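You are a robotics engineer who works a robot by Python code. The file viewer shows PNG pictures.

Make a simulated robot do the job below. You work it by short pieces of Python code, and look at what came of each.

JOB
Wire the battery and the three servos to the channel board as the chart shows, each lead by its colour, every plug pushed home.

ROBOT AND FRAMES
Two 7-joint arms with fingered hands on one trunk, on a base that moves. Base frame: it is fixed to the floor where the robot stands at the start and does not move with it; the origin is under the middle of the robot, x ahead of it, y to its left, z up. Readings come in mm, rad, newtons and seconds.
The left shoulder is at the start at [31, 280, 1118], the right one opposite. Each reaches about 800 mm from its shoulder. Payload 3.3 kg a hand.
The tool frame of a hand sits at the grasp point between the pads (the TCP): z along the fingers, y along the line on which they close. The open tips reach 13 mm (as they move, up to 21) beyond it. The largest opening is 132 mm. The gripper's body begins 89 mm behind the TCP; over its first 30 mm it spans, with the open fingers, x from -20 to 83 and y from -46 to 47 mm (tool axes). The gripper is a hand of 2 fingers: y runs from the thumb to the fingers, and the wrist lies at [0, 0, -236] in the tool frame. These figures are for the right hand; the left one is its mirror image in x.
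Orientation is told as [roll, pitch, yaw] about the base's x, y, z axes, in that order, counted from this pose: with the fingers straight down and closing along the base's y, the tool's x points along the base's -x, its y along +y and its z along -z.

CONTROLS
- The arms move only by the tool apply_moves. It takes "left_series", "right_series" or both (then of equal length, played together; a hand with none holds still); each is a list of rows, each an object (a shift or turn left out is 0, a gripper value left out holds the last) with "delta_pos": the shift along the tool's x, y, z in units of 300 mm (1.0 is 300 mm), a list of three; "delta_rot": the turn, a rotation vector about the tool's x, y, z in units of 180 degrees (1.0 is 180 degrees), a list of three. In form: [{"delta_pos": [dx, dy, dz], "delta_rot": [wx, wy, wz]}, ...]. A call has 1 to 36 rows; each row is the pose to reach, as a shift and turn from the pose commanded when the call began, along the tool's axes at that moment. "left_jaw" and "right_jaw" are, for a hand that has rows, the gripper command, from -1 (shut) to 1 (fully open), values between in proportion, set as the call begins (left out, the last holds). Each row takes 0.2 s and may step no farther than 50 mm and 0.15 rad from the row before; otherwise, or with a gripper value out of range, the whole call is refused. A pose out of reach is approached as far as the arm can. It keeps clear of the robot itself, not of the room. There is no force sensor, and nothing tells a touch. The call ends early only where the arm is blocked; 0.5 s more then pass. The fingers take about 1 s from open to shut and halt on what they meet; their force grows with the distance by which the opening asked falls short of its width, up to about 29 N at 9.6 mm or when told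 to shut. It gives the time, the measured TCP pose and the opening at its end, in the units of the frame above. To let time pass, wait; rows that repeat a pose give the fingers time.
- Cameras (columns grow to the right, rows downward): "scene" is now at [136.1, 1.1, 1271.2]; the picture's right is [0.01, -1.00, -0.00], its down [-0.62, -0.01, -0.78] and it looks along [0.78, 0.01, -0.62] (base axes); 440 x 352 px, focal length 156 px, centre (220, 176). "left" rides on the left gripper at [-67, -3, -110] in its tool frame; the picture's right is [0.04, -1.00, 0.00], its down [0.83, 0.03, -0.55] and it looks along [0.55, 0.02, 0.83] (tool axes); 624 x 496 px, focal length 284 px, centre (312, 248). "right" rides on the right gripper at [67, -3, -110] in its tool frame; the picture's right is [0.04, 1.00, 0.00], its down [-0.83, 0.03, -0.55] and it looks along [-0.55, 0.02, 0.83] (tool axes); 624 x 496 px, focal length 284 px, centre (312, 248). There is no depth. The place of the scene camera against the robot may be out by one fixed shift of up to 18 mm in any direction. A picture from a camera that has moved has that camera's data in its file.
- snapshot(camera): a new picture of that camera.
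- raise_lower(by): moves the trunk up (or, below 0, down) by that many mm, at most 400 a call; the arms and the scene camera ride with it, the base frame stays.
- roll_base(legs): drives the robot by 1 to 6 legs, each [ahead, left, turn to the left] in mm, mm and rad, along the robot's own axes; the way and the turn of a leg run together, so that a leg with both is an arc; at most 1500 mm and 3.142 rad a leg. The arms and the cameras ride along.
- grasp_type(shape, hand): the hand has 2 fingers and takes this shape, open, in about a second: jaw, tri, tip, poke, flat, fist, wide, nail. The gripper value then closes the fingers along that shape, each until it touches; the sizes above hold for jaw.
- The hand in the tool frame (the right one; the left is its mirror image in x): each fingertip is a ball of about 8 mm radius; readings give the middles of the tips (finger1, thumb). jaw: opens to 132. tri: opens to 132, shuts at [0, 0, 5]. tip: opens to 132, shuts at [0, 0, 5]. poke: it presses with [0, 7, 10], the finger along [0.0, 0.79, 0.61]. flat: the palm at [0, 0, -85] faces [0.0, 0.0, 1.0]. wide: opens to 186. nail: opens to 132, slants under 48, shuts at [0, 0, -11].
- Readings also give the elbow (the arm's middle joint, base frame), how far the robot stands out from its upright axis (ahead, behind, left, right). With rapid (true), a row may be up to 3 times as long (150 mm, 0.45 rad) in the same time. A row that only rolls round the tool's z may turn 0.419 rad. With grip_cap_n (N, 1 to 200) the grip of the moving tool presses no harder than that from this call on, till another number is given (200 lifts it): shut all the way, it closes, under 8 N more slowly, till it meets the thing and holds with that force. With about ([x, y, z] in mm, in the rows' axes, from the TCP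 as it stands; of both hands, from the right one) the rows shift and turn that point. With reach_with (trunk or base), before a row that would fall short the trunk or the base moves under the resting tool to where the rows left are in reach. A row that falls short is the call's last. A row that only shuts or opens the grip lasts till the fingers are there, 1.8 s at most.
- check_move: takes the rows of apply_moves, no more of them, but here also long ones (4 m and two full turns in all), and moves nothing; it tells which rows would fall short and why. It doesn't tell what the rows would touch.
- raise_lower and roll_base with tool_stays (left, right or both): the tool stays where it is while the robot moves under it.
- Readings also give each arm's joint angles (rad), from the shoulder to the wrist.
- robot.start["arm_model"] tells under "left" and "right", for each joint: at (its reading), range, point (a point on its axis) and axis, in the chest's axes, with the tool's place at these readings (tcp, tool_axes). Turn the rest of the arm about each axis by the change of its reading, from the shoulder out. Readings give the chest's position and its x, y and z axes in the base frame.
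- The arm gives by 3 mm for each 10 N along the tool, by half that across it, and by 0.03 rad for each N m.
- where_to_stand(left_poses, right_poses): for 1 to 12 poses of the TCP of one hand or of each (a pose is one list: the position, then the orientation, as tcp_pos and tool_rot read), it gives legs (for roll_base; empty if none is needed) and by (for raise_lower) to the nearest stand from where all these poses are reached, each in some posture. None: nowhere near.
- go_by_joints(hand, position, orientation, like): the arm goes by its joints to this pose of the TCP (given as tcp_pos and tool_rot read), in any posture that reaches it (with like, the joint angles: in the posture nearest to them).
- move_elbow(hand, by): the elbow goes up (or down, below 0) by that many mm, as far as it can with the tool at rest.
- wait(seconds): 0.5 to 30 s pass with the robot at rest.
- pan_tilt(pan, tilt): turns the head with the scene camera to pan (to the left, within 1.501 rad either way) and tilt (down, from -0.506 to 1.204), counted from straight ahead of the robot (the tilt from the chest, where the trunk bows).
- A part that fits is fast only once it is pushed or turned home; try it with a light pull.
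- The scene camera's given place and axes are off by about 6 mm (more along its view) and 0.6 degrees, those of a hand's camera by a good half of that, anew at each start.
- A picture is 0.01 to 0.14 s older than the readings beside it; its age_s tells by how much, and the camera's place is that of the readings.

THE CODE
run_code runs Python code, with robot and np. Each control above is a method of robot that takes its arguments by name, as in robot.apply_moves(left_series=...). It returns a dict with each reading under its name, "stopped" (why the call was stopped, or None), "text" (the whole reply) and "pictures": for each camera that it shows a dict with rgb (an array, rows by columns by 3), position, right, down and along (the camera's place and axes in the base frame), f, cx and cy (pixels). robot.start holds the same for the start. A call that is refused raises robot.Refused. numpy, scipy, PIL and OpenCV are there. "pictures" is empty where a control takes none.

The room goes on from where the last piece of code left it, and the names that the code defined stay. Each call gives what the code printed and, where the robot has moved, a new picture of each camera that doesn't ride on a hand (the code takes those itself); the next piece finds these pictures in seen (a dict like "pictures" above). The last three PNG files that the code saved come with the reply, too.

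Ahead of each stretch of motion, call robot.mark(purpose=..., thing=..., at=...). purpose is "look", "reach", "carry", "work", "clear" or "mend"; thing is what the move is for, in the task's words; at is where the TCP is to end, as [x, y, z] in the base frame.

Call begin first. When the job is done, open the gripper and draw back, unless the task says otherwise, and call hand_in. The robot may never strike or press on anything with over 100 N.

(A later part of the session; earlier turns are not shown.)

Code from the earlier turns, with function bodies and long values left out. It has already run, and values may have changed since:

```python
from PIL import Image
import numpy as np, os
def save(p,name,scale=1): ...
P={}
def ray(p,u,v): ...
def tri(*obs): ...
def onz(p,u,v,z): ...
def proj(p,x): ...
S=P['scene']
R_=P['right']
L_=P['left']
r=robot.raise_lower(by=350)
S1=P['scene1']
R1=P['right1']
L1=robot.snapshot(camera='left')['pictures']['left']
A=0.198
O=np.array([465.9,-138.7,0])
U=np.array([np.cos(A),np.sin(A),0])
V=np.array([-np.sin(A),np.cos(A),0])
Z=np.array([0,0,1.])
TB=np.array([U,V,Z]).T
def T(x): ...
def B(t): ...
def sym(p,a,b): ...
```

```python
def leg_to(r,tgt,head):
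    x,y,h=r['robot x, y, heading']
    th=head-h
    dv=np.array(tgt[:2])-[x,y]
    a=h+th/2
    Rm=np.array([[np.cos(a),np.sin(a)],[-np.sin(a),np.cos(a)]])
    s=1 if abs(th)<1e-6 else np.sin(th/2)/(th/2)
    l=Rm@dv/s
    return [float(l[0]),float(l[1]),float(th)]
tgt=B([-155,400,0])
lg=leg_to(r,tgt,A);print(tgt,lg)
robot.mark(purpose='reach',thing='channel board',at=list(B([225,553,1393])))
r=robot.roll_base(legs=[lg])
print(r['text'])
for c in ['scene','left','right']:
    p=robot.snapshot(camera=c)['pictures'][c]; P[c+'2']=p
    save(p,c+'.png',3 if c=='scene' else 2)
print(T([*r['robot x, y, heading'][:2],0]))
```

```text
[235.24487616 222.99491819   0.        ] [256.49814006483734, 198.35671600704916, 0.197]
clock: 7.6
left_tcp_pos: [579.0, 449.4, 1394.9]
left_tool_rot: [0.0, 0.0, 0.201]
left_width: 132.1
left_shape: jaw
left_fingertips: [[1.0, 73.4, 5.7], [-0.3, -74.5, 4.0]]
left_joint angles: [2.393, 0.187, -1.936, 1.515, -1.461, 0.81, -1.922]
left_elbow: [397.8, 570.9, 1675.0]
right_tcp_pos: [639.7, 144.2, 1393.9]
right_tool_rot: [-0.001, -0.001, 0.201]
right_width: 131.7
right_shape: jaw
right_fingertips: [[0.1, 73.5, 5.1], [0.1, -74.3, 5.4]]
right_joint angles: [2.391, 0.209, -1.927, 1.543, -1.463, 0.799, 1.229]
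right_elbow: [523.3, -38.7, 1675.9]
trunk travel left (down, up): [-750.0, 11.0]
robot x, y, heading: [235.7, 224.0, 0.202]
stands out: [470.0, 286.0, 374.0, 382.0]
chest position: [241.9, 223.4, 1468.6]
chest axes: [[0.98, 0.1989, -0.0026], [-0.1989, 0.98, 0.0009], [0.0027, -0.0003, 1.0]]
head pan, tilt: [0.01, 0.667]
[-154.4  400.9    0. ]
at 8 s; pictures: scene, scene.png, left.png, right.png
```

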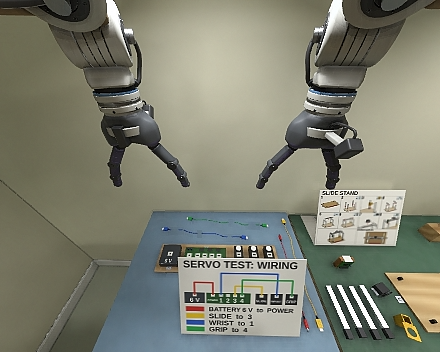

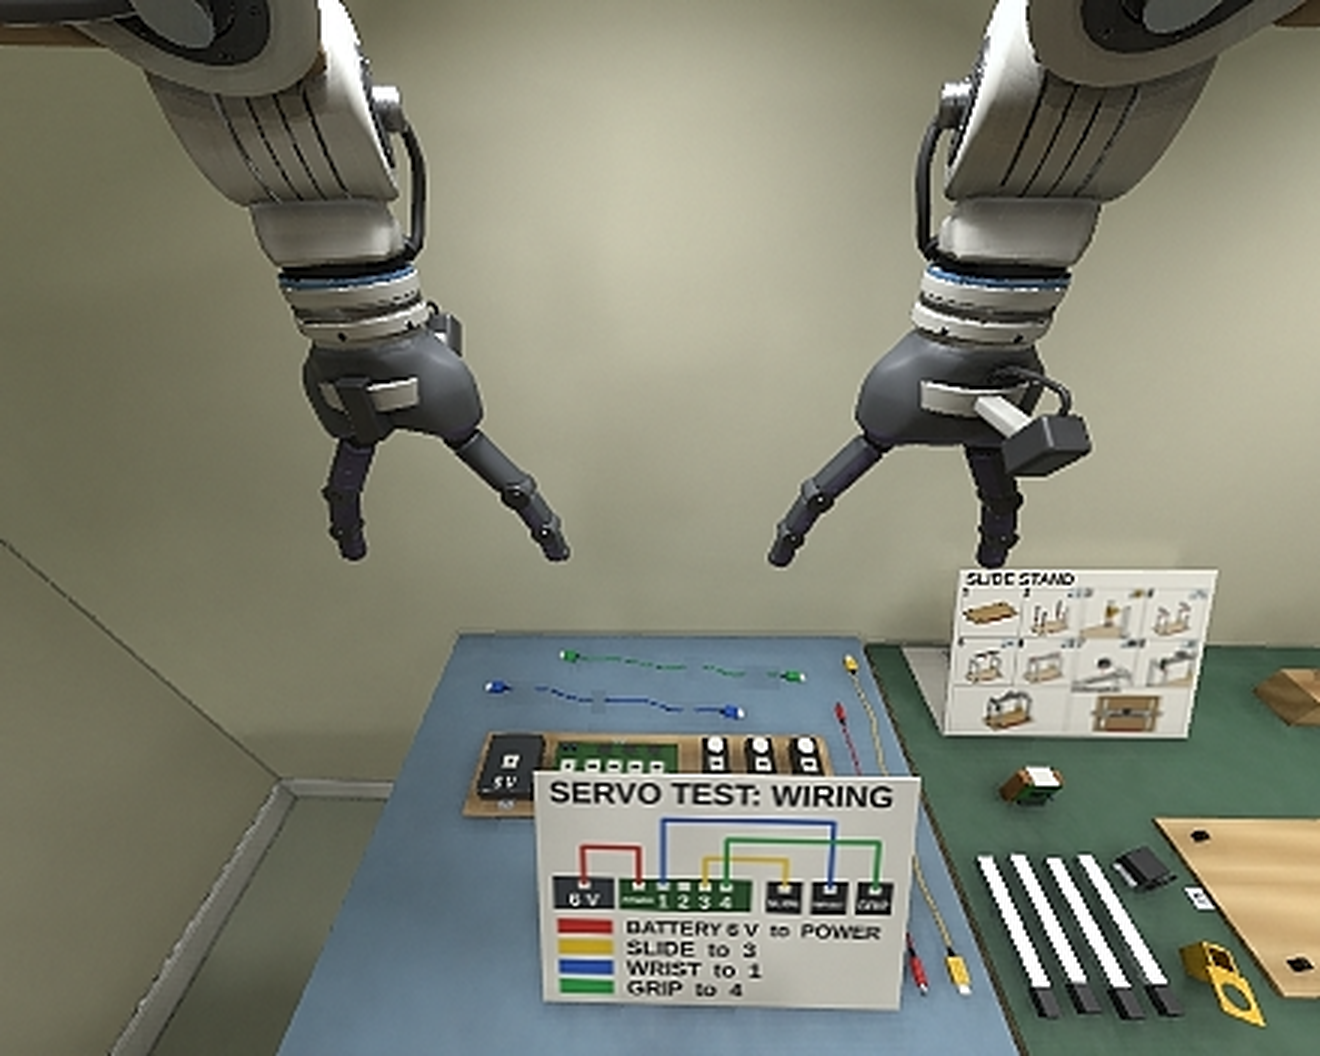

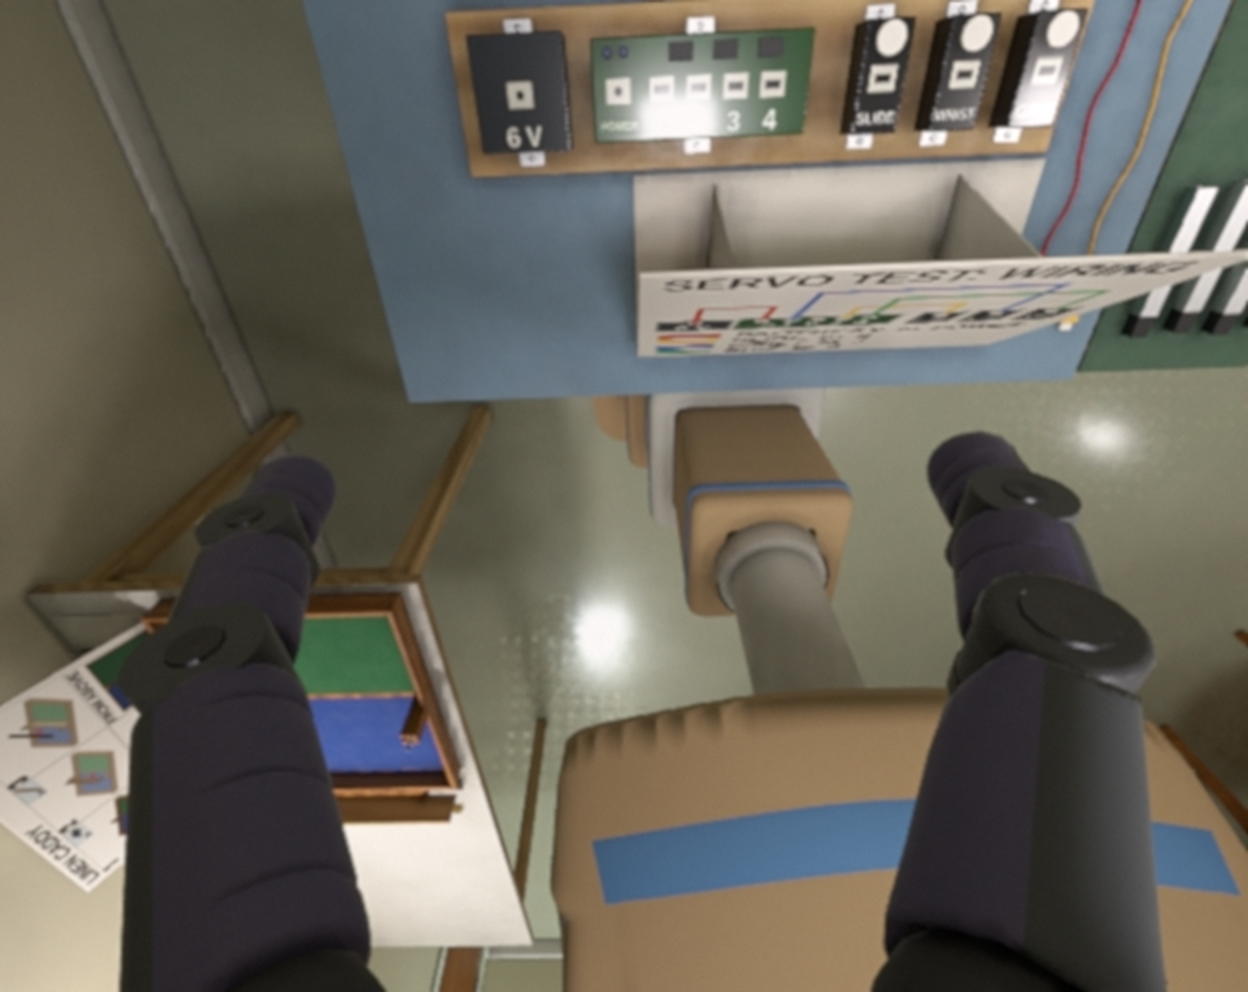

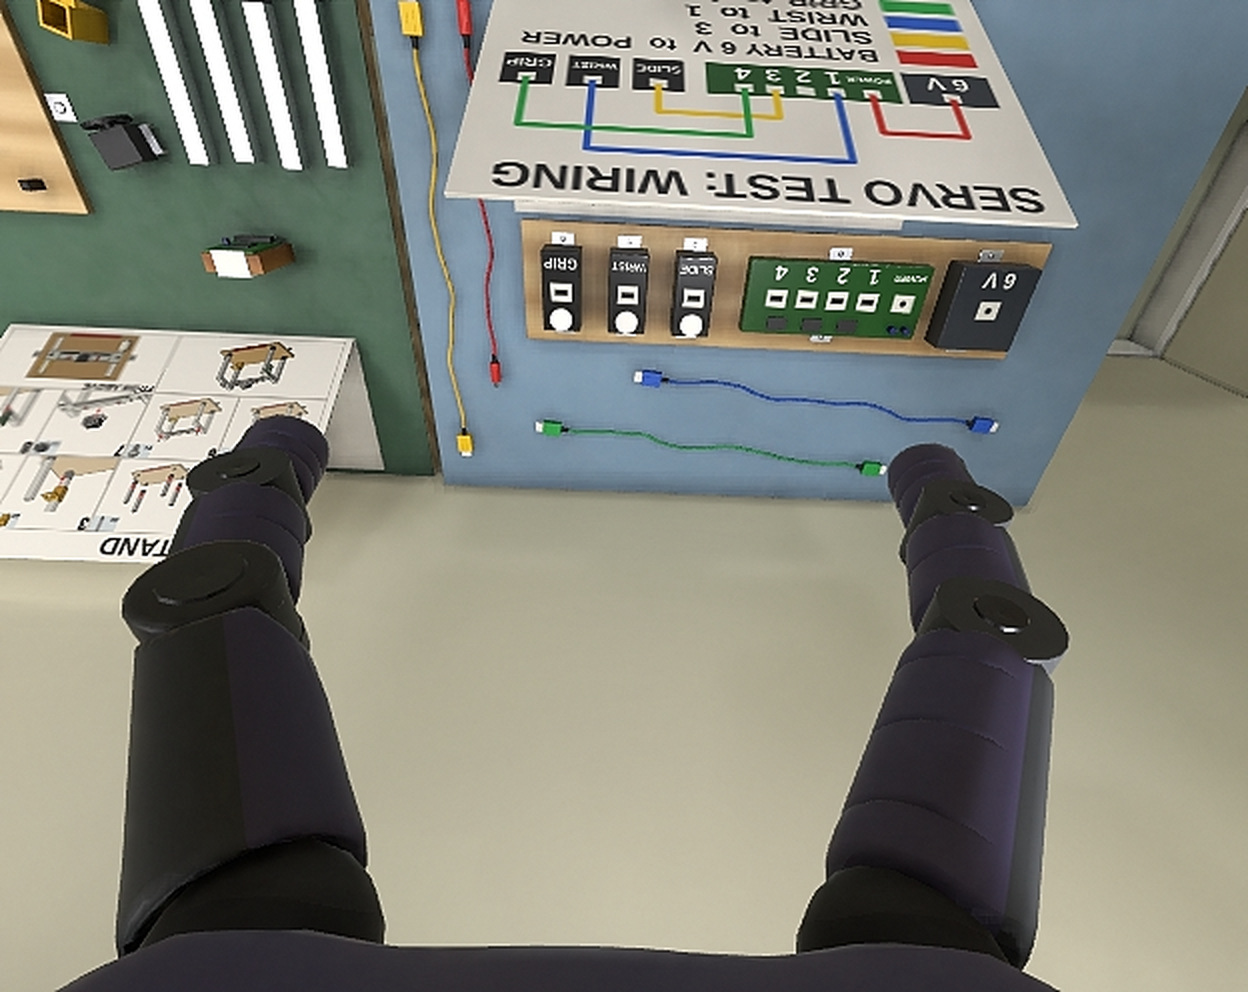

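```python
S2=P['scene2'];R2=P['right2'];L2=P['left2']
from PIL import ImageDraw
def crop(p,box,name,s=6,grid=True,marks=None,step=10):
    im=Image.fromarray(np.asarray(p['rgb']).astype(np.uint8)).crop(box)
    im=im.resize((int(im.width*s),int(im.height*s)),Image.BICUBIC)
    d=ImageDraw.Draw(im)
    if grid:
        for x in range((box[0]//step+1)*step,box[2],step):
            d.line([((x-box[0])*s,0),((x-box[0])*s,6)],fill=(255,0,255));d.text(((x-box[0])*s+1,7),str(x),fill=(255,0,255))
        for y in range((box[1]//step+1)*step,box[3],step):
            d.line([(0,(y-box[1])*s),(6,(y-box[1])*s)],fill=(255,0,255));d.text((8,(y-box[1])*s-4),str(y),fill=(255,0,255))
    for m in (marks or []):
        u,v=m;x=(u-box[0])*s;y=(v-box[1])*s
        d.line([(x-4,y),(x+4,y)],fill=(255,0,255));d.line([(x,y-4),(x,y+4)],fill=(255,0,255))
    im.save(name)
crop(R2,(220,100,400,240),'a.png',8)
crop(R2,(360,110,540,250),'b.png',8)
crop(L2,(220,0,550,100),'c.png',5)
```

```text
at 8 s; pictures: a.png, b.png, c.png
```

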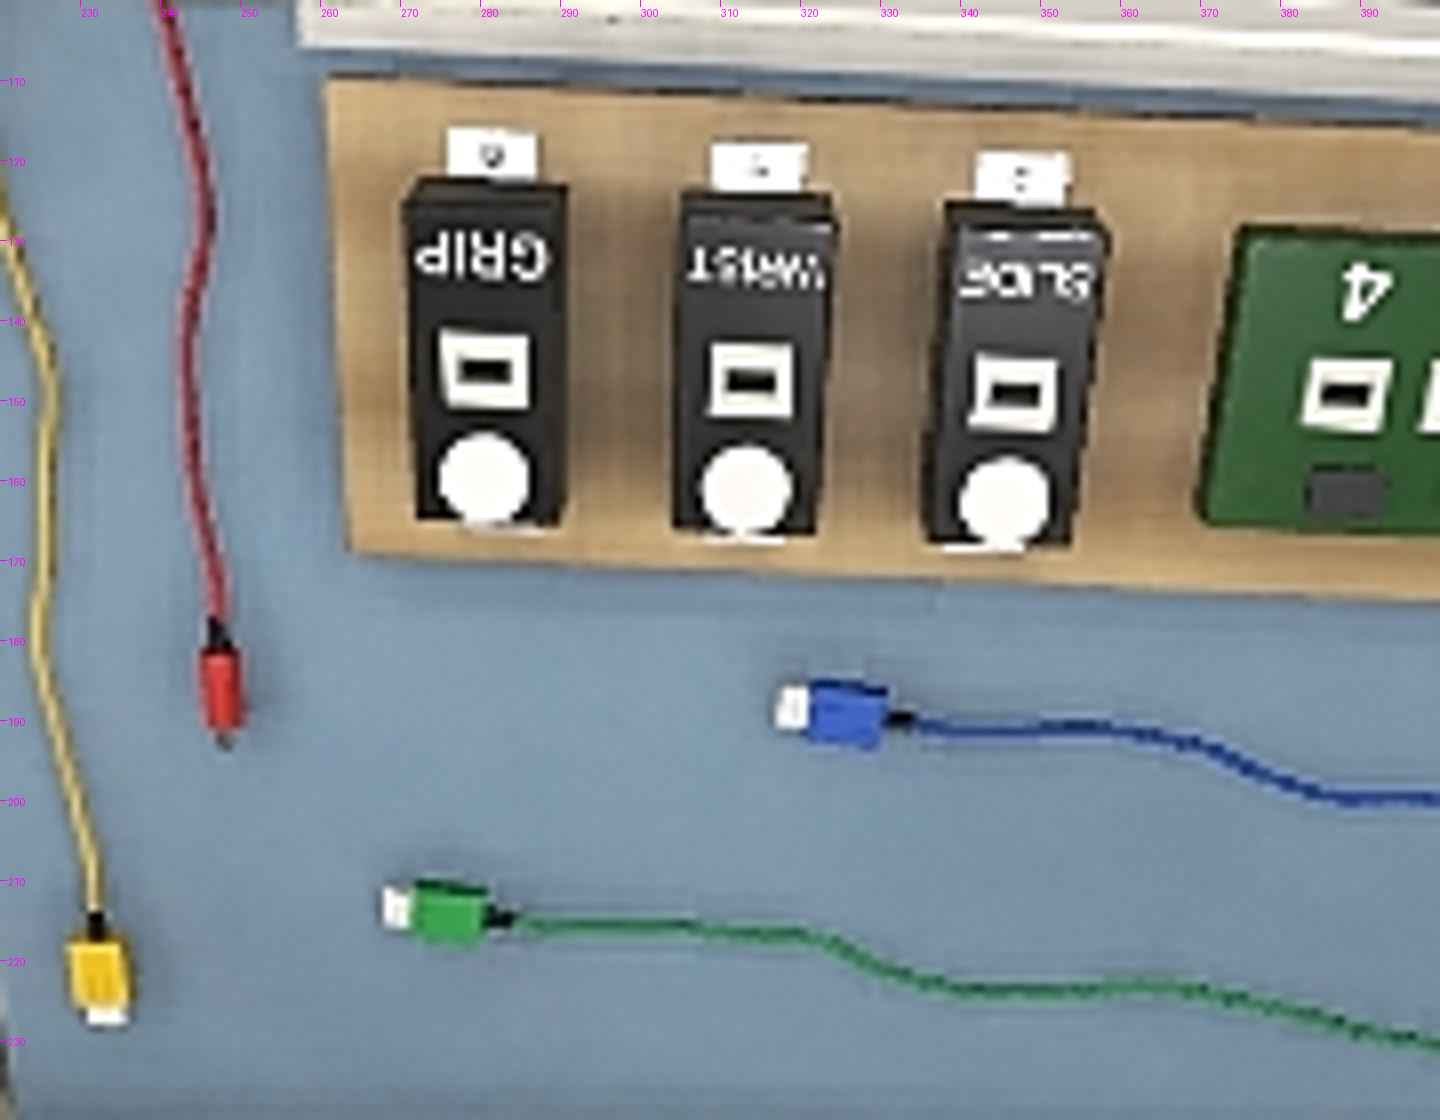

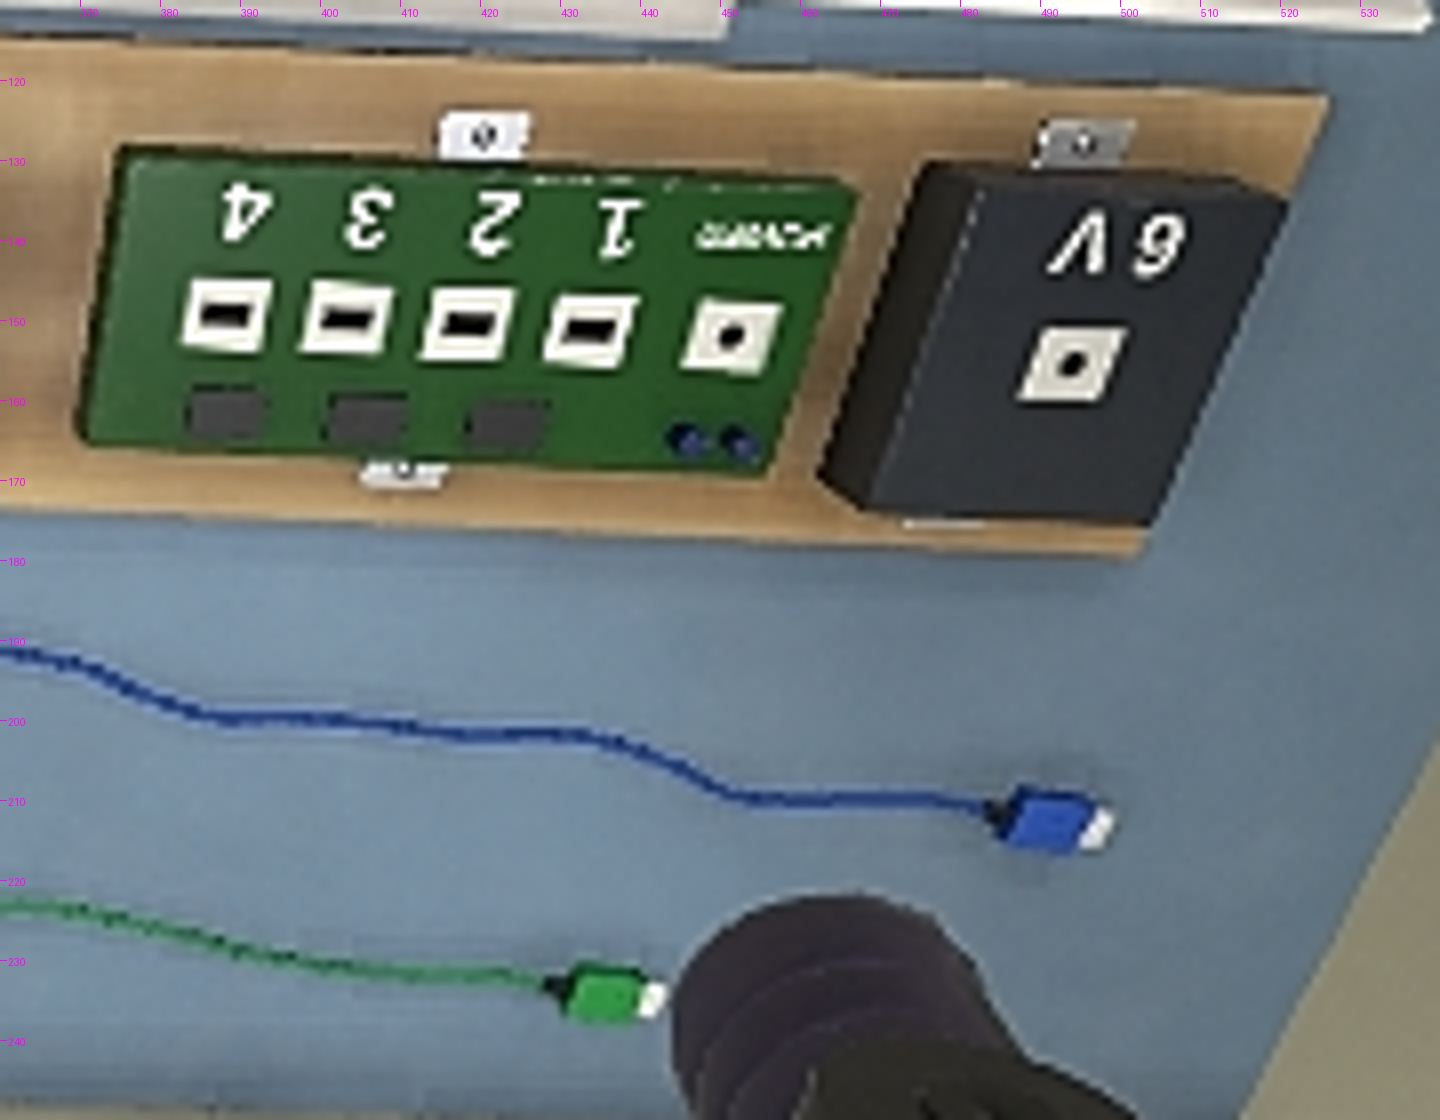

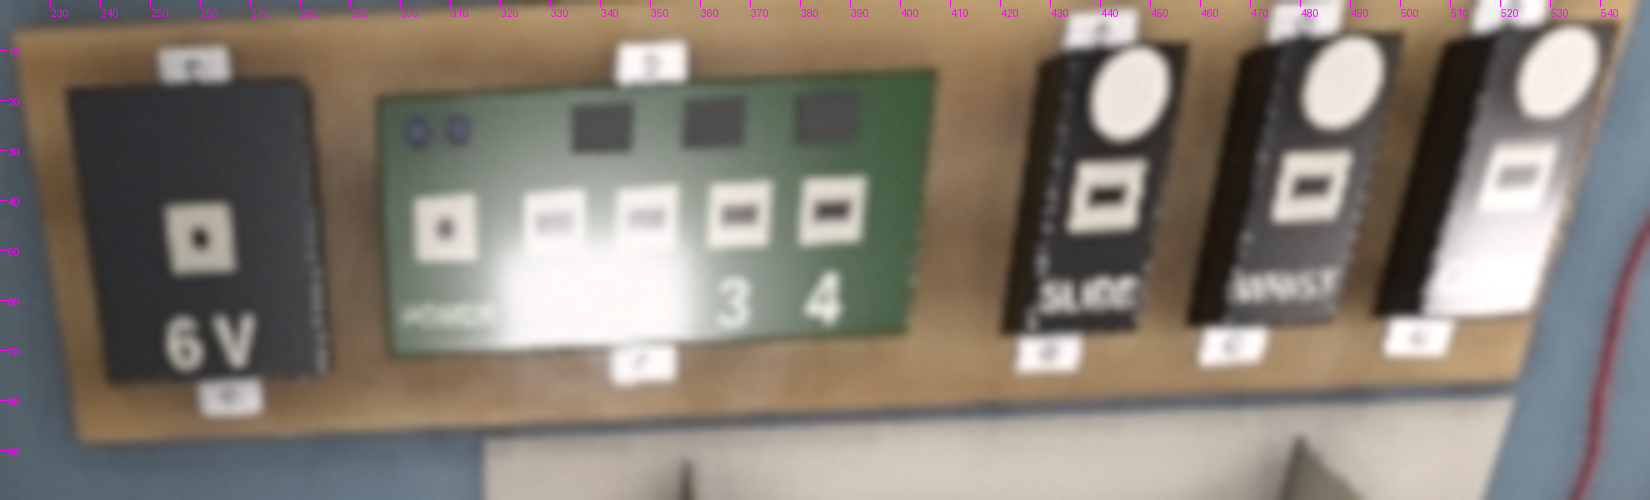

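```python
def a_(x,y): return (R2,220+x/8,100+y/8)
def b_(x,y): return (R2,360+x/8,110+y/8)
def c_(x,y): return (L2,220+x/5,y/5)
SK={'GRIP':(a_(484,370),c_(1517,177)),'WRIST':(a_(750,381),c_(1311,186)),'SLIDE':(a_(1014,392),c_(1106,195)),
'4':(b_(226,314),c_(832,210)),'3':(b_(347,319),c_(740,214)),'2':(b_(468,324),c_(646,218)),'1':(b_(590,329),c_(554,222)),'P':(b_(731,335),c_(445,228)),'B':(b_(1072,363),c_(200,237))}
for k,o in SK.items():
    x,e=tri(*o);print(k,T(x),e)
for k,o in dict(c1=(a_(324,80),c_(1519,380)),c2=(b_(1328,96),c_(78,441)),c3=(b_(1140,557),c_(14,33)),foot=(b_(727,38),c_(485,440)),TL=((R2,1077/2,227/2),(L2,638/2,274/2))).items():
    x,e=tri(*o);print(k,T(x),e)
def tz(o,z): return T(onz(*o,z))
print('red',tz(a_(220,650),832),tz(a_(223,730),832),tz(a_(224,750),832),tz(a_(200,690),832),tz(a_(242,690),832))
print('yellow',[tz(a_(*q),836) for q in [(68,940),(122,938),(77,1008),(131,1006),(107,1024),(96,912)]])
print('blue r',[tz(a_(*q),836) for q in [(812,686),(887,692),(808,744),(880,749),(777,707),(915,719)]])
print('green r',[tz(a_(*q),836) for q in [(413,891),(487,896),(410,940),(482,944),(383,907),(515,918)]])
print('blue l',[tz(b_(*q),836) for q in [(1025,795),(1095,798),(1003,848),(1075,853),(1108,830),(985,815)]])
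print('green l',[tz(b_(*q),836) for q in [(577,972),(645,976),(562,1020),(632,1023),(662,1000),(545,985)]])
print('yellow near',T(tri((R_,719/2,525/2),(R1,681/2,355/2),(R2,411/2,19/2))[0]))
print('red near',T(tri((R_,790/2,515/2),(R1,721/2,349/2),(R2,464/2,18/2))[0]))
print('green r',T(tri((R1,780/2,592/2),a_(447,915))[0]), 'green l',T(tri((R1,1065/2,580/2),b_(603,995))[0]))
print('wall',tz((R2,445/2,484/2),825),tz((R2,1027/2,505/2),825))
```

```text
GRIP [312.9 180.5 886.5] [1.8, 1.8]
WRIST [313.3 250.5 884.3] [1.8, 1.8]
SLIDE [313.7 321.  881.8] [1.7, 1.7]
4 [313.9 413.8 866.1] [1.3, 1.3]
3 [314.  447.2 865.8] [1.4, 1.4]
2 [314.3 481.3 864.2] [1.4, 1.4]
1 [314.3 515.  864.3] [1.5, 1.5]
P [314.3 555.  863.1] [1.3, 1.3]
B [314.6 643.6 876.1] [1.3, 1.3]
c1 [249.4 137.7 856.5] [1.7, 1.7]
c2 [250.2 708.4 839.4] [0.9, 0.9]
c3 [377.3 705.7 846.8] [1.2, 1.2]
foot [243.6 542.  837.6] [1.3, 1.3]
TL [ 203.7  543.7 1089.4] [0.0, 0.0]
red [411.5  93.7 832. ] [437.4  92.5 832. ] [444.1  92.2 832. ] [424.6  86.5 832. ] [424.   99.4 832. ]
yellow [array([511.3,  36.5, 836. ]), array([509.8,  54.3, 836. ]), array([536.8,  36.5, 836. ]), array([535.3,  54.6, 836. ]), array([542.5,  45.8, 836. ]), array([500.6,  46.8, 836. ])]
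blue r [array([413.8, 275.3, 836. ]), array([414.8, 298.4, 836. ]), array([432.8, 275.1, 836. ]), array([433.5, 297.7, 836. ]), array([421. , 264.9, 836. ]), array([423.1, 307.8, 836. ])]
green r [array([488.7, 150.3, 836. ]), array([489.5, 174.2, 836. ]), array([506.6, 148.6, 836. ]), array([507.1, 172.3, 836. ]), array([494.9, 140.4, 836. ]), array([497. , 183.2, 836. ])]
blue l [array([459.6, 709.6, 836. ]), array([459.7, 732.6, 836. ]), array([478.7, 709.7, 836. ]), array([479.5, 734. , 836. ]), array([470.8, 741.5, 836. ]), array([467.2, 699.3, 836. ])]
green l [array([531., 583., 836.]), array([531.6, 606.6, 836. ]), array([550.1, 583.2, 836. ]), array([550.3, 607.6, 836. ]), array([540.7, 615.2, 836. ]), array([536.5, 573.6, 836. ])]
yellow near [ 89.8  39.3 824.6]
red near [ 87.9  88.5 826.8]
green r [504.5 157.9 824.2] green l [541.9 595.4 832.7]
wall [595.7   7.  825. ] [596.8 843.8 825. ]
at 8 s; pictures: none, as the robot has not moved
```

```python
from scipy.spatial.transform import Rotation as Rot
from scipy.optimize import least_squares
AM=robot.start['arm_model']
def rod(a,t):
    K=np.array([[0,-a[2],a[1]],[a[2],0,-a[0]],[-a[1],a[0],0]]);return np.eye(3)+np.sin(t)*K+(1-np.cos(t))*K@K
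MD={}
for h in ['left','right']:
    m=AM[h];ax=np.array(m['axis']);ax/=np.linalg.norm(ax,axis=1)[:,None]
    MD[h]=dict(at=np.array(m['at']),ax=ax,pt=np.array(m['point']),tcp=np.array(m['tcp']),R=Rot.from_matrix(np.array(m['tool_axes']).T).as_matrix(),rng=np.array(m['range']))
def fk(q,h='right'):
    m=MD[h];R=np.eye(3);t=np.zeros(3);pts=[];axs=[]
    for i in range(7):
        pts.append(R@m['pt'][i]+t);axs.append(R@m['ax'][i])
        Ri=rod(m['ax'][i],q[i]-m['at'][i]);t=t+R@(m['pt'][i]-Ri@m['pt'][i]);R=R@Ri
    return R@m['tcp']+t,R@m['R'],np.array(pts),np.array(axs)
R0=np.diag([-1.,1,-1])
def rpy2R(e): return Rot.from_euler('xyz',e).as_matrix()@R0
def R2rpy(R): return Rot.from_matrix(R@R0.T).as_euler('xyz')
p,Rm,pts,_=fk(r['right_joint angles'])
C=np.array(r['chest axes']).T;cp=np.array(r['chest position'])
print(cp+C@p,R2rpy(C@Rm),cp+C@pts[3],r['right_tcp_pos'],r['right_elbow'])
def ik(p,R,q0,h='right',it=60,mg=0.03):
    m=MD[h];lo=m['rng'][:,0]+mg;hi=m['rng'][:,1]-mg;q=np.clip(np.array(q0,float),lo,hi)
    for k in range(it):
        x,Rx,pts,axs=fk(q,h)
        e=np.r_[(p-x)/300,Rot.from_matrix(R@Rx.T).as_rotvec()]
        n=np.linalg.norm(e)
        if n<1e-3: return q,n
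        J=np.vstack([np.cross(axs,x-pts).T/300,axs.T]);act=np.ones(7)
        for _ in range(3):
            Ja=J*act;dq=Ja.T@np.linalg.solve(Ja@Ja.T+(1e-3+0.02*n*n)*np.eye(6),e)
            bad=((q<=lo+1e-9)&(dq<0))|((q>=hi-1e-9)&(dq>0))
            if not bad.any():break
            act[bad]=0
        q=np.clip(q+dq*min(1,0.5/max(1e-9,np.abs(dq).max())),lo,hi)
    return q,n
# all in table coordinates
def chest(d,w,hd,z):
    bow=max(0.003,0.056*(1468-z)/350)
    Rz=rod([0,0,1],hd);return np.array([d,w,z])+Rz@np.array([200*bow+4,0,0]),Rz@rod([0,1,0],bow)
def toolR(a,n,th):
    a=np.array(a,float);n=np.array(n,float)
    z=np.cos(th)*a-np.sin(th)*n;x=np.sin(th)*a+np.cos(th)*n
    return np.array([x,np.cross(z,x),z]).T
def spheres(p,R,pts):
    s=[]
    for t in np.linspace(0,1,6): s.append((*(pts[1]*(1-t)+pts[3]*t),65))
    for t in np.linspace(0,1,5): s.append((*(pts[3]*(1-t)+pts[4]*t),58))
    s.append((*pts[5],55))
    for l,rr in [((0,0,-190),45),((0,0,-150),40),((0,22,-112),28),((0,-22,-112),28),((72,-3,-118),28),((0,35,-60),14),((0,-35,-60),14)]: s.append((*(p+R@np.array(l)),rr))
    return np.array(s)
def boxd(P_,lo,hi): return np.linalg.norm(np.maximum(0,np.maximum(np.array(lo)-P_,P_-np.array(hi))),axis=1)
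def clear(s,detail=False):
    X=s[:,:3];rr=s[:,3]
    e=np.array([147.,0,266]);Lc=np.linalg.norm(e);e/=Lc;o=np.array([55.,0,826])
    t=np.clip((X-o)@e,0,Lc);c=o+t[:,None]*e;c[:,1]=np.clip(X[:,1],122,543)
    D=dict(chart=np.linalg.norm(X-c,axis=1)-rr,wall=605-X[:,0]-rr,table=boxd(X,[0,-900,790],[600,835,826])-rr,board=boxd(X,[265,160,826],[368,690,886])-rr,
       chart2=boxd(X,[380,-520,826],[600,-75,1095])-rr)
    if detail: return {k:(round(v.min()),int(v.argmin())) for k,v in D.items()}
    return min(v.min() for v in D.values())
rng=np.random.default_rng(0)
def sols(p,R,ch,n=12):
    cp,C=ch;out=[];m=MD['right']
    pc=C.T@(np.array(p)-cp);Rc=C.T@R
    if np.linalg.norm(pc-236*Rc[:,2]-m['pt'][1])>566: return out
    for i in range(n):
        q0=rng.uniform(m['rng'][:,0],m['rng'][:,1])*0.8+0.1*m['rng'].sum(1)
        q,e=ik(pc,Rc,q0,it=40)
        if e<2e-3:
            x,Rx,pts,_=fk(q);pw=pts@C.T+cp
            out.append((q,clear(spheres(np.array(p),R,pw)),pw[3],np.minimum(q-m['rng'][:,0],m['rng'][:,1]-q).min()))
    return out
th=np.radians(40)
POS={'blueL':([469,718,833],toolR([0,1,0],Z,th)),'blueR':([424,290,833],toolR([0,-1,0],Z,th)),'greenL':([541,592,833],toolR([0,1,0],Z,th)),'greenR':([498,164,833],toolR([0,-1,0],Z,th)),
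'yelF':([520,45,833],toolR([1,0,0],Z,th)),'yelN':([93,39,833],toolR([-1,0,0],Z,th)),'redF':([421,93,833],toolR([1,0,0],Z,th)),
'iGRIP':([313,180,903],toolR(-Z,[1,0,0],th)),'iSLIDE':([313,321,903],toolR(-Z,[1,0,0],th)),'i4':([313,414,883],toolR(-Z,[1,0,0],th)),'i1':([313,515,883],toolR(-Z,[1,0,0],th)),'iB':([313,644,893],toolR(-Z,[1,0,0],th))}
import time;t0=time.time()
for hd in [45,70,90]:
  for z in [1220,1300]:
    ch=chest(-150,400,np.radians(hd),z);o=[]
    for k,(p,Rr) in POS.items():
        s=sols(p,Rr,ch,8);o.append(f"{k}:{len(s)}"+(f"/{max(x[1] for x in s):.0f}" if s else ''))
    print(hd,z,' '.join(o))
print(time.time()-t0)
```

```text
[ 634.19873238  141.56092494 1394.98918734] [-0.00049752 -0.00250598  0.20020756] [ 520.81507868  -41.25201023 1674.93374718] [639.7, 144.2, 1393.9] [523.3, -38.7, 1675.9]
45 1220 blueL:5/-12 blueR:1/7 greenL:6/-3 greenR:2/18 yelF:6/32 yelN:7/32 redF:3/-11 iGRIP:4/49 iSLIDE:4/49 i4:3/29 i1:1/29 iB:0
45 1300 blueL:0 blueR:2/7 greenL:0 greenR:2/32 yelF:7/32 yelN:4/32 redF:1/17 iGRIP:2/49 iSLIDE:3/49 i4:4/29 i1:2/29 iB:0
70 1220 blueL:4/32 blueR:2/7 greenL:4/9 greenR:3/32 yelF:4/13 yelN:2/32 redF:3/17 iGRIP:3/49 iSLIDE:4/49 i4:4/29 i1:3/29 iB:2/39
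70 1300 blueL:6/32 blueR:3/7 greenL:6/9 greenR:5/32 yelF:2/32 yelN:2/32 redF:4/19 iGRIP:4/49 iSLIDE:5/49 i4:4/29 i1:3/29 iB:3/39
90 1220 blueL:6/32 blueR:5/7 greenL:7/9 greenR:3/32 yelF:3/16 yelN:2/4 redF:4/-7 iGRIP:4/49 iSLIDE:5/49 i4:5/29 i1:5/29 iB:5/39
90 1300 blueL:4/32 blueR:7/7 greenL:7/9 greenR:7/32 yelF:8/32 yelN:4/31 redF:5/17 iGRIP:3/49 iSLIDE:4/49 i4:5/29 i1:4/29 iB:3/39
9.159698486328125
at 8 s; pictures: none, as the robot has not moved
```

```python
np.set_printoptions(precision=2,suppress=True,linewidth=170)
for hd,z in [(80,1320)]:
    ch=chest(-152,400,np.radians(hd),z)
    for k,(p,Rr) in POS.items():
        s=sols(p,Rr,ch,24);print(k)
        s.sort(key=lambda x:x[0][2])
        last=None
        for q,c,e,mg in s:
            if last is not None and np.abs(q-last).max()<0.45: continue
            last=q
            print('   ',q,round(c),e.round(),round(mg,2))
```

```text
blueL
    [ 0.99  1.05 -2.52  0.99  0.77  0.02 -2.78] 32 [ 389.  449. 1211.] 0.04
    [ 0.42  1.17 -1.36  1.11  0.27  0.23  2.97] 32 [ 392.  389. 1195.] 0.03
    [ 0.13  1.11 -0.8   1.12 -0.01  0.25  2.71] 32 [ 383.  367. 1177.] 0.29
    [ 0.16  0.5   0.83  0.85 -1.06 -0.39  1.45] 4 [ 293.  399. 1080.] 0.41
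    [ 0.52  0.24  1.7   0.91 -0.95 -1.18  0.62] -27 [ 244.  486. 1076.] 0.52
    [ 0.78  0.15  1.88  1.12 -0.06 -1.42 -0.37] -31 [ 230.  551. 1110.] 0.55
    [ 0.94  0.32  1.99  0.96  0.84 -1.26 -1.3 ] 31 [ 278.  559. 1149.] 0.58
blueR
    [ 1.13  1.   -2.54  1.29 -1.06  0.24  0.16] 7 [ 386.  474. 1224.] 0.03
    [ 0.74  1.11 -1.78  1.16 -1.4  -0.05 -0.05] 7 [ 390.  428. 1201.] 0.07
    [0.73 0.18 1.76 1.22 1.26 0.09 1.61] -28 [ 237.  538. 1103.] 0.2
    [1.17 0.41 2.53 1.43 0.31 0.48 1.01] 7 [ 296.  579. 1194.] 0.03
greenL
    [ 0.2   1.02 -1.73  0.33  1.    0.5  -2.62] 9 [ 362.  361. 1145.] 0.29
    [-0.12  1.17 -0.85  0.82  0.34  0.63  2.92] 9 [ 384.  331. 1186.] 0.08
    [ 0.33  0.96 -0.24  0.06 -0.98  0.73  1.6 ] 7 [ 373.  411. 1165.] 0.03
    [ 0.39  0.56  2.06  0.61 -0.81 -1.38  0.25] 9 [ 314.  417. 1098.] 0.51
    [ 0.65  0.75  2.16  0.5   0.91 -1.27 -1.41] 9 [ 358.  441. 1152.] 0.4
    [2.94 1.99 2.53 0.85 0.15 0.65 2.76] 9 [ 382.  323. 1185.] 0.03
    [ 0.56  0.9   2.53  0.24  1.02 -0.97 -1.58] 6 [ 374.  400. 1163.] 0.04
    [2.94 1.99 2.53 0.85 0.15 0.65 2.75] 9 [ 382.  323. 1184.] 0.03
greenR
    [ 0.31  1.22 -1.56  0.86 -1.14  0.01 -0.44] 32 [ 394.  366. 1198.] 0.33
    [-0.14  1.12 -0.54  0.68 -1.35 -0.49 -0.8 ] 26 [ 380.  333. 1178.] 0.12
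    [-0.19  0.55  0.59  0.8   1.22 -1.47  2.6 ] -2 [ 286.  321. 1080.] 0.25
    [-0.45  0.53  0.66  1.12  0.42 -1.67 -2.91] -3 [ 271.  259. 1093.] 0.1
    [ 0.28  0.53  1.46  0.69  1.34 -0.45  1.91] 19 [ 308.  408. 1092.] 0.13
    [0.53 0.56 1.99 0.89 1.09 0.08 1.52] 32 [ 321.  447. 1112.] 0.38
    [0.83 0.7  2.5  1.1  0.51 0.41 0.98] 32 [ 349.  477. 1157.] 0.06
yelF
    [-0.32  0.9  -2.52  0.96  0.53 -1.21 -0.94] 32 [ 328.  253. 1146.] 0.05
    [-1.12  0.25  0.65  1.02  0.17  0.21  2.97] -12 [ 174.  121. 1184.] 0.03
    [ 2.78  2.23  0.69  0.94  0.59 -1.19 -1.02] 32 [ 329.  247. 1150.] 0.18
    [-1.    0.15  1.02  1.02 -0.16  0.21  2.62] -24 [ 153.  132. 1159.] 0.15
    [ 2.57  2.21  1.05  0.86  0.81 -1.04 -1.36] 32 [ 324.  220. 1168.] 0.36
    [ 2.11  2.36  2.2   0.77  0.96 -0.45 -2.07] 32 [ 283.  160. 1197.] 0.21
yelN
    [-0.57  0.82 -2.23  0.92  1.1   0.5   1.62] 32 [ 301.  210. 1151.] 0.33
    [-0.8   0.95 -1.57  1.13  0.51  0.7   1.17] 32 [ 321.  199. 1189.] 0.35
    [-1.02  0.94 -1.04  1.18  0.02  0.75  0.82] 32 [ 317.  181. 1211.] 0.13
    [2.52 2.26 1.11 1.   0.93 0.59 1.48] 32 [ 310.  209. 1163.] 0.3
    [-0.56 -0.12  1.77  1.17  0.26 -1.98 -2.52] -48 [  93.  213. 1080.] 0.03
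    [2.2  2.19 1.9  1.17 0.21 0.74 0.95] 32 [ 320.  188. 1204.] 0.38
    [ 2.01  2.28  2.44  1.16 -0.34  0.73  0.57] 32 [ 304.  165. 1219.] 0.13
redF
    [-0.03  0.77 -2.48  1.41 -0.75 -1.61  0.  ] 19 [ 310.  310. 1101.] 0.09
    [ 2.91  2.35  0.49  1.25  1.31 -1.53 -1.72] 19 [ 310.  264. 1120.] 0.06
    [-1.11 -0.17  0.83  1.48  0.04  0.07  2.59] -28 [  57.  129. 1180.] 0.04
    [-0.82 -0.3   1.41  1.45 -0.44  0.01  2.23] -28 [  32.  180. 1125.] 0.1
    [-0.35 -0.17  2.3   1.34 -1.05 -0.32  1.71] -46 [  78.  260. 1056.] 0.23
iGRIP
    [ 0.43  1.63 -2.54  1.44  0.44  0.86 -1.76] 49 [ 412.  303. 1313.] 0.03
    [ 1.75  2.16 -2.54  1.17 -1.44  0.5  -2.85] 49 [ 351.  191. 1273.] 0.03
    [ 0.34  1.62 -2.47  1.43  0.48  0.86 -1.74] 49 [ 412.  305. 1311.] 0.09
    [-0.44  1.59 -1.77  1.41  0.6   0.84 -1.67] 49 [ 413.  311. 1304.] 0.71
    [ 2.39  1.55  1.68  1.41  0.62  0.84 -1.66] 49 [ 413.  312. 1303.] 0.58
    [ 1.92  1.55  2.12  1.41  0.65  0.83 -1.64] 49 [ 413.  313. 1301.] 0.44
iSLIDE
    [ 1.77  1.98 -2.46  1.53 -1.28  0.51 -2.28] 49 [ 382.  235. 1281.] 0.1
    [ 0.    1.76 -1.49  1.68 -0.21  0.77 -1.8 ] 49 [ 415.  328. 1349.] 0.8
    [-1.11  1.88 -0.85  1.67  0.49  0.74 -1.47] 49 [ 420.  396. 1333.] 0.04
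    [ 2.26  1.3   2.19  1.68  0.3   0.76 -1.56] 49 [ 420.  378. 1342.] 0.38
    [ 1.25  0.99  2.38  1.51  1.35  0.47 -1.09] 49 [ 401.  457. 1253.] 0.11
i4
    [ 0.46  1.61 -1.49  1.59 -0.67  0.7  -1.81] 29 [ 417.  334. 1306.] 0.8
    [ 0.    1.62 -1.07  1.6  -0.62  0.71 -1.78] 29 [ 418.  338. 1309.] 0.84
    [-1.12  1.89 -0.44  1.63  0.13  0.76 -1.42] 29 [ 419.  408. 1330.] 0.03
    [-0.85  1.34  0.2   1.49 -1.19  0.54 -2.06] 29 [ 403.  297. 1259.] 0.28
    [ 1.3   0.8   2.4   1.43  1.4   0.41 -0.81] 29 [ 378.  509. 1246.] 0.06
i1
    [ 1.58  1.35 -2.53  1.48 -0.6   0.77 -1.58] 29 [ 418.  405. 1296.] 0.03
    [ 1.2   1.39 -2.01  1.44 -0.82  0.72 -1.7 ] 29 [ 417.  392. 1280.] 0.55
    [ 0.83  1.39 -1.54  1.4  -0.98  0.68 -1.79] 29 [ 416.  384. 1266.] 0.48
    [ 0.3   1.31 -0.77  1.31 -1.29  0.53 -1.96] 29 [ 408.  372. 1235.] 0.18
    [ 1.4   0.69  2.46  1.26  1.41  0.45 -0.49] 29 [ 359.  544. 1258.] 0.06
iB
    [ 1.49  1.   -2.42  1.14 -0.52  0.98 -1.35] 39 [ 390.  501. 1282.] 0.14
    [ 1.15  0.94 -1.69  0.79 -1.31  0.8  -1.97] 39 [ 374.  510. 1235.] 0.16
at 8 s; pictures: none, as the robot has not moved
```

```python
def fam(p,R,ch,seeds=(-2.2,-1.8,-1.4,-1.0)):
    cp,C=ch;m=MD['right'];pc=C.T@(np.array(p)-cp);Rc=C.T@R;out=[]
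    for q3 in seeds:
      for q7 in (-2,0.8):
       for q1 in (-0.3,0.9):
        q,e=ik(pc,Rc,[q1,1.2,q3,1.2,0,0.4,q7],it=50)
        if e<2e-3 and q[2]<-0.5 and q[6]<2.3:
            x,Rx,pts,_=fk(q);pw=pts@C.T+cp
            out.append((q,clear(spheres(np.array(p),R,pw)),pw[3],np.minimum(q-m['rng'][:,0],m['rng'][:,1]-q).min()))
    return out
for hd,z in [(90,1260),(90,1320),(100,1260),(100,1320),(110,1290)]:
    ch=chest(-152,400,np.radians(hd),z);print(hd,z)
    for k,(p,Rr) in POS.items():
        s=fam(p,Rr,ch)
        if s:
            q,c,e,mg=max(s,key=lambda x:x[3]);print('  ',k,q,round(c),round(min(x[1] for x in s)),e.round(),round(mg,2))
        else: print('  ',k,None)
```

```text
90 1260
   blueL [ 2.58  2.37 -2.49  1.42 -0.73  0.04  2.24] 18 18 [ 343.  336. 1084.] 0.08
   blueR [ 0.93  1.48 -2.12  1.6  -1.22  0.01  0.11] 7 7 [ 416.  456. 1218.] 0.24
   greenL [-0.31  1.37 -1.5   0.87  1.2   0.21 -2.68] 9 -4 [ 408.  399. 1178.] 0.26
   greenR [ 0.14  1.51 -1.82  1.3  -0.75  0.17 -0.13] 32 32 [ 417.  424. 1215.] 0.72
   yelF [-0.79  0.8  -2.13  0.84  0.85 -1.19 -1.13] 30 10 [ 321.  255. 1122.] 0.36
   yelN [-0.97  0.74 -1.74  0.97  1.01  0.66  1.39] 32 6 [ 305.  227. 1139.] 0.18
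   redF [-0.37  0.78 -2.21  1.44 -0.77 -1.75  0.13] -3 -5 [ 316.  325. 1061.] 0.26
   iGRIP [-1.03  1.37 -1.72  1.23  1.33  0.71 -1.38] 49 49 [ 408.  351. 1223.] 0.12
   iSLIDE [-0.33  1.85 -1.84  1.77  0.6   0.8  -1.6 ] 49 49 [ 416.  438. 1312.] 0.72
   i4 [-0.17  1.9  -1.52  1.81  0.18  0.78 -1.53] 29 29 [ 413.  441. 1327.] 0.66
   i1 [ 0.68  1.8  -1.59  1.73 -0.68  0.75 -1.64] 29 29 [ 418.  402. 1292.] 0.76
   iB [ 1.58  1.47 -2.11  1.41 -1.06  0.78 -1.63] 39 39 [ 416.  479. 1245.] 0.41
90 1320
   blueL [ 0.69  1.23 -2.36  1.06  0.92 -0.04 -2.79] 32 32 [ 395.  482. 1216.] 0.2
   blueR [ 0.74  1.26 -2.14  1.36 -1.03  0.12  0.13] 7 7 [ 398.  487. 1227.] 0.42
   greenL [-0.28  0.99 -1.12  0.32  1.02  0.63 -2.71] 9 9 [ 357.  382. 1143.] 0.29
   greenR [ 0.08  1.27 -1.8   1.   -0.73  0.26 -0.13] 32 32 [ 398.  424. 1208.] 0.74
   yelF [-0.73  0.65 -2.12  0.56  0.43 -1.06 -0.81] 32 8 [ 285.  246. 1150.] 0.42
   yelN [-0.96  0.55 -1.51  0.6   0.86  0.88  1.46] 8 -7 [ 255.  207. 1171.] 0.2
   redF [-0.6   0.69 -2.21  1.05  1.1  -1.41 -1.55] 19 -18 [ 295.  272. 1135.] 0.36
   iGRIP [-0.92  1.26 -1.66  1.07  1.18  0.76 -1.33] 49 49 [ 397.  329. 1254.] 0.23
   iSLIDE [-0.26  1.67 -1.81  1.61  0.53  0.76 -1.56] 49 49 [ 421.  419. 1324.] 0.76
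   i4 [ 0.04  1.7  -1.63  1.64  0.04  0.76 -1.58] 29 29 [ 421.  423. 1330.] 0.86
   i1 [ 0.5   1.63 -1.58  1.57 -0.49  0.75 -1.61] 29 29 [ 421.  429. 1310.] 0.94
   iB [ 1.14  1.35 -1.87  1.25 -0.87  0.82 -1.63] 39 39 [ 406.  502. 1273.] 0.6
100 1260
   blueL [ 0.51  1.49 -2.35  1.33  1.14 -0.11 -2.84] 32 32 [ 403.  526. 1214.] 0.17
   blueR [ 0.32  1.57 -1.87  1.65 -0.84  0.08  0.18] 7 7 [ 406.  525. 1231.] 0.62
   greenL [-0.77  1.07 -1.15  0.46  1.38  0.21 -2.45] 9 9 [ 378.  410. 1139.] 0.09
   greenR [-0.39  1.4  -1.74  1.25 -0.29  0.29  0.1 ] 32 32 [ 403.  488. 1191.] 0.77
   yelF [-0.85  0.46 -2.26  0.52  0.08 -1.17 -0.25] -11 -27 [ 266.  278. 1101.] 0.3
   yelN [-1.12  0.15 -1.09  0.14  0.92  1.3   1.43] -45 -45 [ 184.  221. 1130.] 0.03
   redF [-0.57  0.52 -2.13  1.15 -0.79 -1.61  0.31] -27 -27 [ 270.  337. 1051.] 0.39
   iGRIP None
   iSLIDE [-0.94  1.51 -1.74  1.52  1.27  0.67 -1.36] 49 49 [ 411.  484. 1238.] 0.19
   i4 [-0.33  1.74 -1.91  1.7   0.83  0.75 -1.37] 29 29 [ 407.  524. 1284.] 0.64
   i1 [-0.36  1.88 -1.5   1.74  0.54  0.79 -1.23] 29 29 [ 397.  549. 1316.] 0.69
   iB [ 0.67  1.78 -1.51  1.58 -0.66  0.86 -1.49] 39 39 [ 409.  507. 1287.] 0.79
100 1320
   blueL [ 0.16  1.26 -2.09  0.99  1.15 -0.16 -2.68] 32 32 [ 385.  521. 1207.] 0.32
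   blueR [ 0.23  1.35 -1.85  1.4  -0.79  0.15  0.19] 7 7 [ 392.  532. 1230.] 0.68
   greenL None
   greenR [-0.37  1.18 -1.67  0.93 -0.41  0.37  0.05] 32 32 [ 383.  463. 1194.] 0.78
   yelF None
   yelN None
   redF [-0.68  0.51 -2.12  0.92  0.47 -1.41 -0.88] 10 -49 [ 271.  315. 1126.] 0.45
   iGRIP None
   iSLIDE [-0.73  1.38 -1.8   1.36  1.16  0.66 -1.29] 49 49 [ 407.  463. 1265.] 0.31
   i4 [-0.47  1.56 -1.69  1.52  0.78  0.72 -1.31] 29 29 [ 409.  506. 1295.] 0.68
   i1 [-0.25  1.68 -1.49  1.58  0.37  0.78 -1.29] 29 29 [ 407.  527. 1324.] 0.88
   iB [ 0.6   1.61 -1.61  1.42 -0.47  0.86 -1.46] 39 39 [ 406.  531. 1306.] 0.95
110 1290
   blueL [-0.77  1.24 -1.17  1.05  1.24 -0.08 -2.74] 32 32 [ 380.  539. 1200.] 0.22
   blueR [-0.26  1.4  -1.69  1.49 -0.42  0.19  0.29] 7 7 [ 376.  592. 1216.] 0.88
   greenL [ 2.09  2.49 -2.54  0.66 -0.34  1.    2.26] 9 9 [ 344.  411. 1165.] 0.03
   greenR [-0.58  1.04 -1.96  0.89  0.17  0.42  0.46] 32 32 [ 362.  502. 1157.] 0.57
   yelF None
   yelN None
   redF [-0.74  0.24 -2.12  0.71 -0.29 -1.34 -0.04] -49 -55 [ 218.  338. 1092.] 0.41
   iGRIP None
   iSLIDE None
   i4 [-0.82  1.34 -1.78  1.34  1.34  0.6  -1.1 ] 29 29 [ 388.  545. 1232.] 0.13
   i1 [-0.14  1.59 -2.15  1.5   1.08  0.7  -1.04] 29 29 [ 383.  602. 1274.] 0.39
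   iB [-0.22  1.76 -1.56  1.5   0.65  0.86 -0.93] 39 39 [ 374.  626. 1316.] 0.81
at 8 s; pictures: none, as the robot has not moved
```

```python
robot.mark(purpose='reach',thing='blue lead',at=list(B([15,778,1235])))
r=robot.roll_base(legs=[[0,0,np.radians(88)]])
print(r['stopped'],r['robot x, y, heading'])
if r['stopped'] is None:
    r=robot.raise_lower(by=-160)
print(r['text'])
def state(r):
    return np.array(T(r['right_tcp_pos'])),TB.T@rpy2R(r['right_tool_rot'])
print(state(r),T(r['right_elbow']),T(r['chest position']))
for c in ['left','right']:
    p=robot.snapshot(camera=c)['pictures'][c]; P[c+'3']=p
    save(p,c+'.png',2)
```

```text
None [237.3, 220.6, 1.773]
clock: 14.2
left_tcp_pos: [11.3, 565.9, 1234.2]
left_tool_rot: [0.001, 0.0, 1.776]
left_width: 132.1
left_shape: jaw
left_fingertips: [[1.0, 73.4, 5.7], [-0.3, -74.5, 4.0]]
left_joint angles: [2.393, 0.19, -1.93, 1.524, -1.459, 0.803, -1.913]
left_elbow: [-110.8, 384.4, 1514.8]
right_tcp_pos: [316.6, 626.7, 1232.9]
right_tool_rot: [0.0, 0.002, 1.776]
right_width: 131.7
right_shape: jaw
right_fingertips: [[0.1, 73.5, 5.1], [0.1, -74.3, 5.4]]
right_joint angles: [2.395, 0.213, -1.927, 1.552, -1.456, 0.794, 1.237]
right_elbow: [500.4, 512.1, 1514.1]
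trunk travel left (down, up): [-590.0, 171.0]
robot x, y, heading: [237.3, 220.6, 1.773]
stands out: [471.0, 293.0, 376.0, 382.0]
chest position: [237.8, 229.6, 1309.7]
chest axes: [[-0.2039, 0.979, -0.0091], [-0.979, -0.2039, 0.0], [-0.0018, 0.0089, 1.0]]
head pan, tilt: [0.01, 0.667]
(array([   4.2,  779.8, 1232.9]), array([[ 0.01, -1.  ,  0.  ],
       [-1.  , -0.01, -0.  ],
       [ 0.  ,  0.  , -1.  ]])) [ 161.8  631.3 1514.1] [-151.2  406.  1309.7]
at 14 s; pictures: scene, left.png, right.png
```

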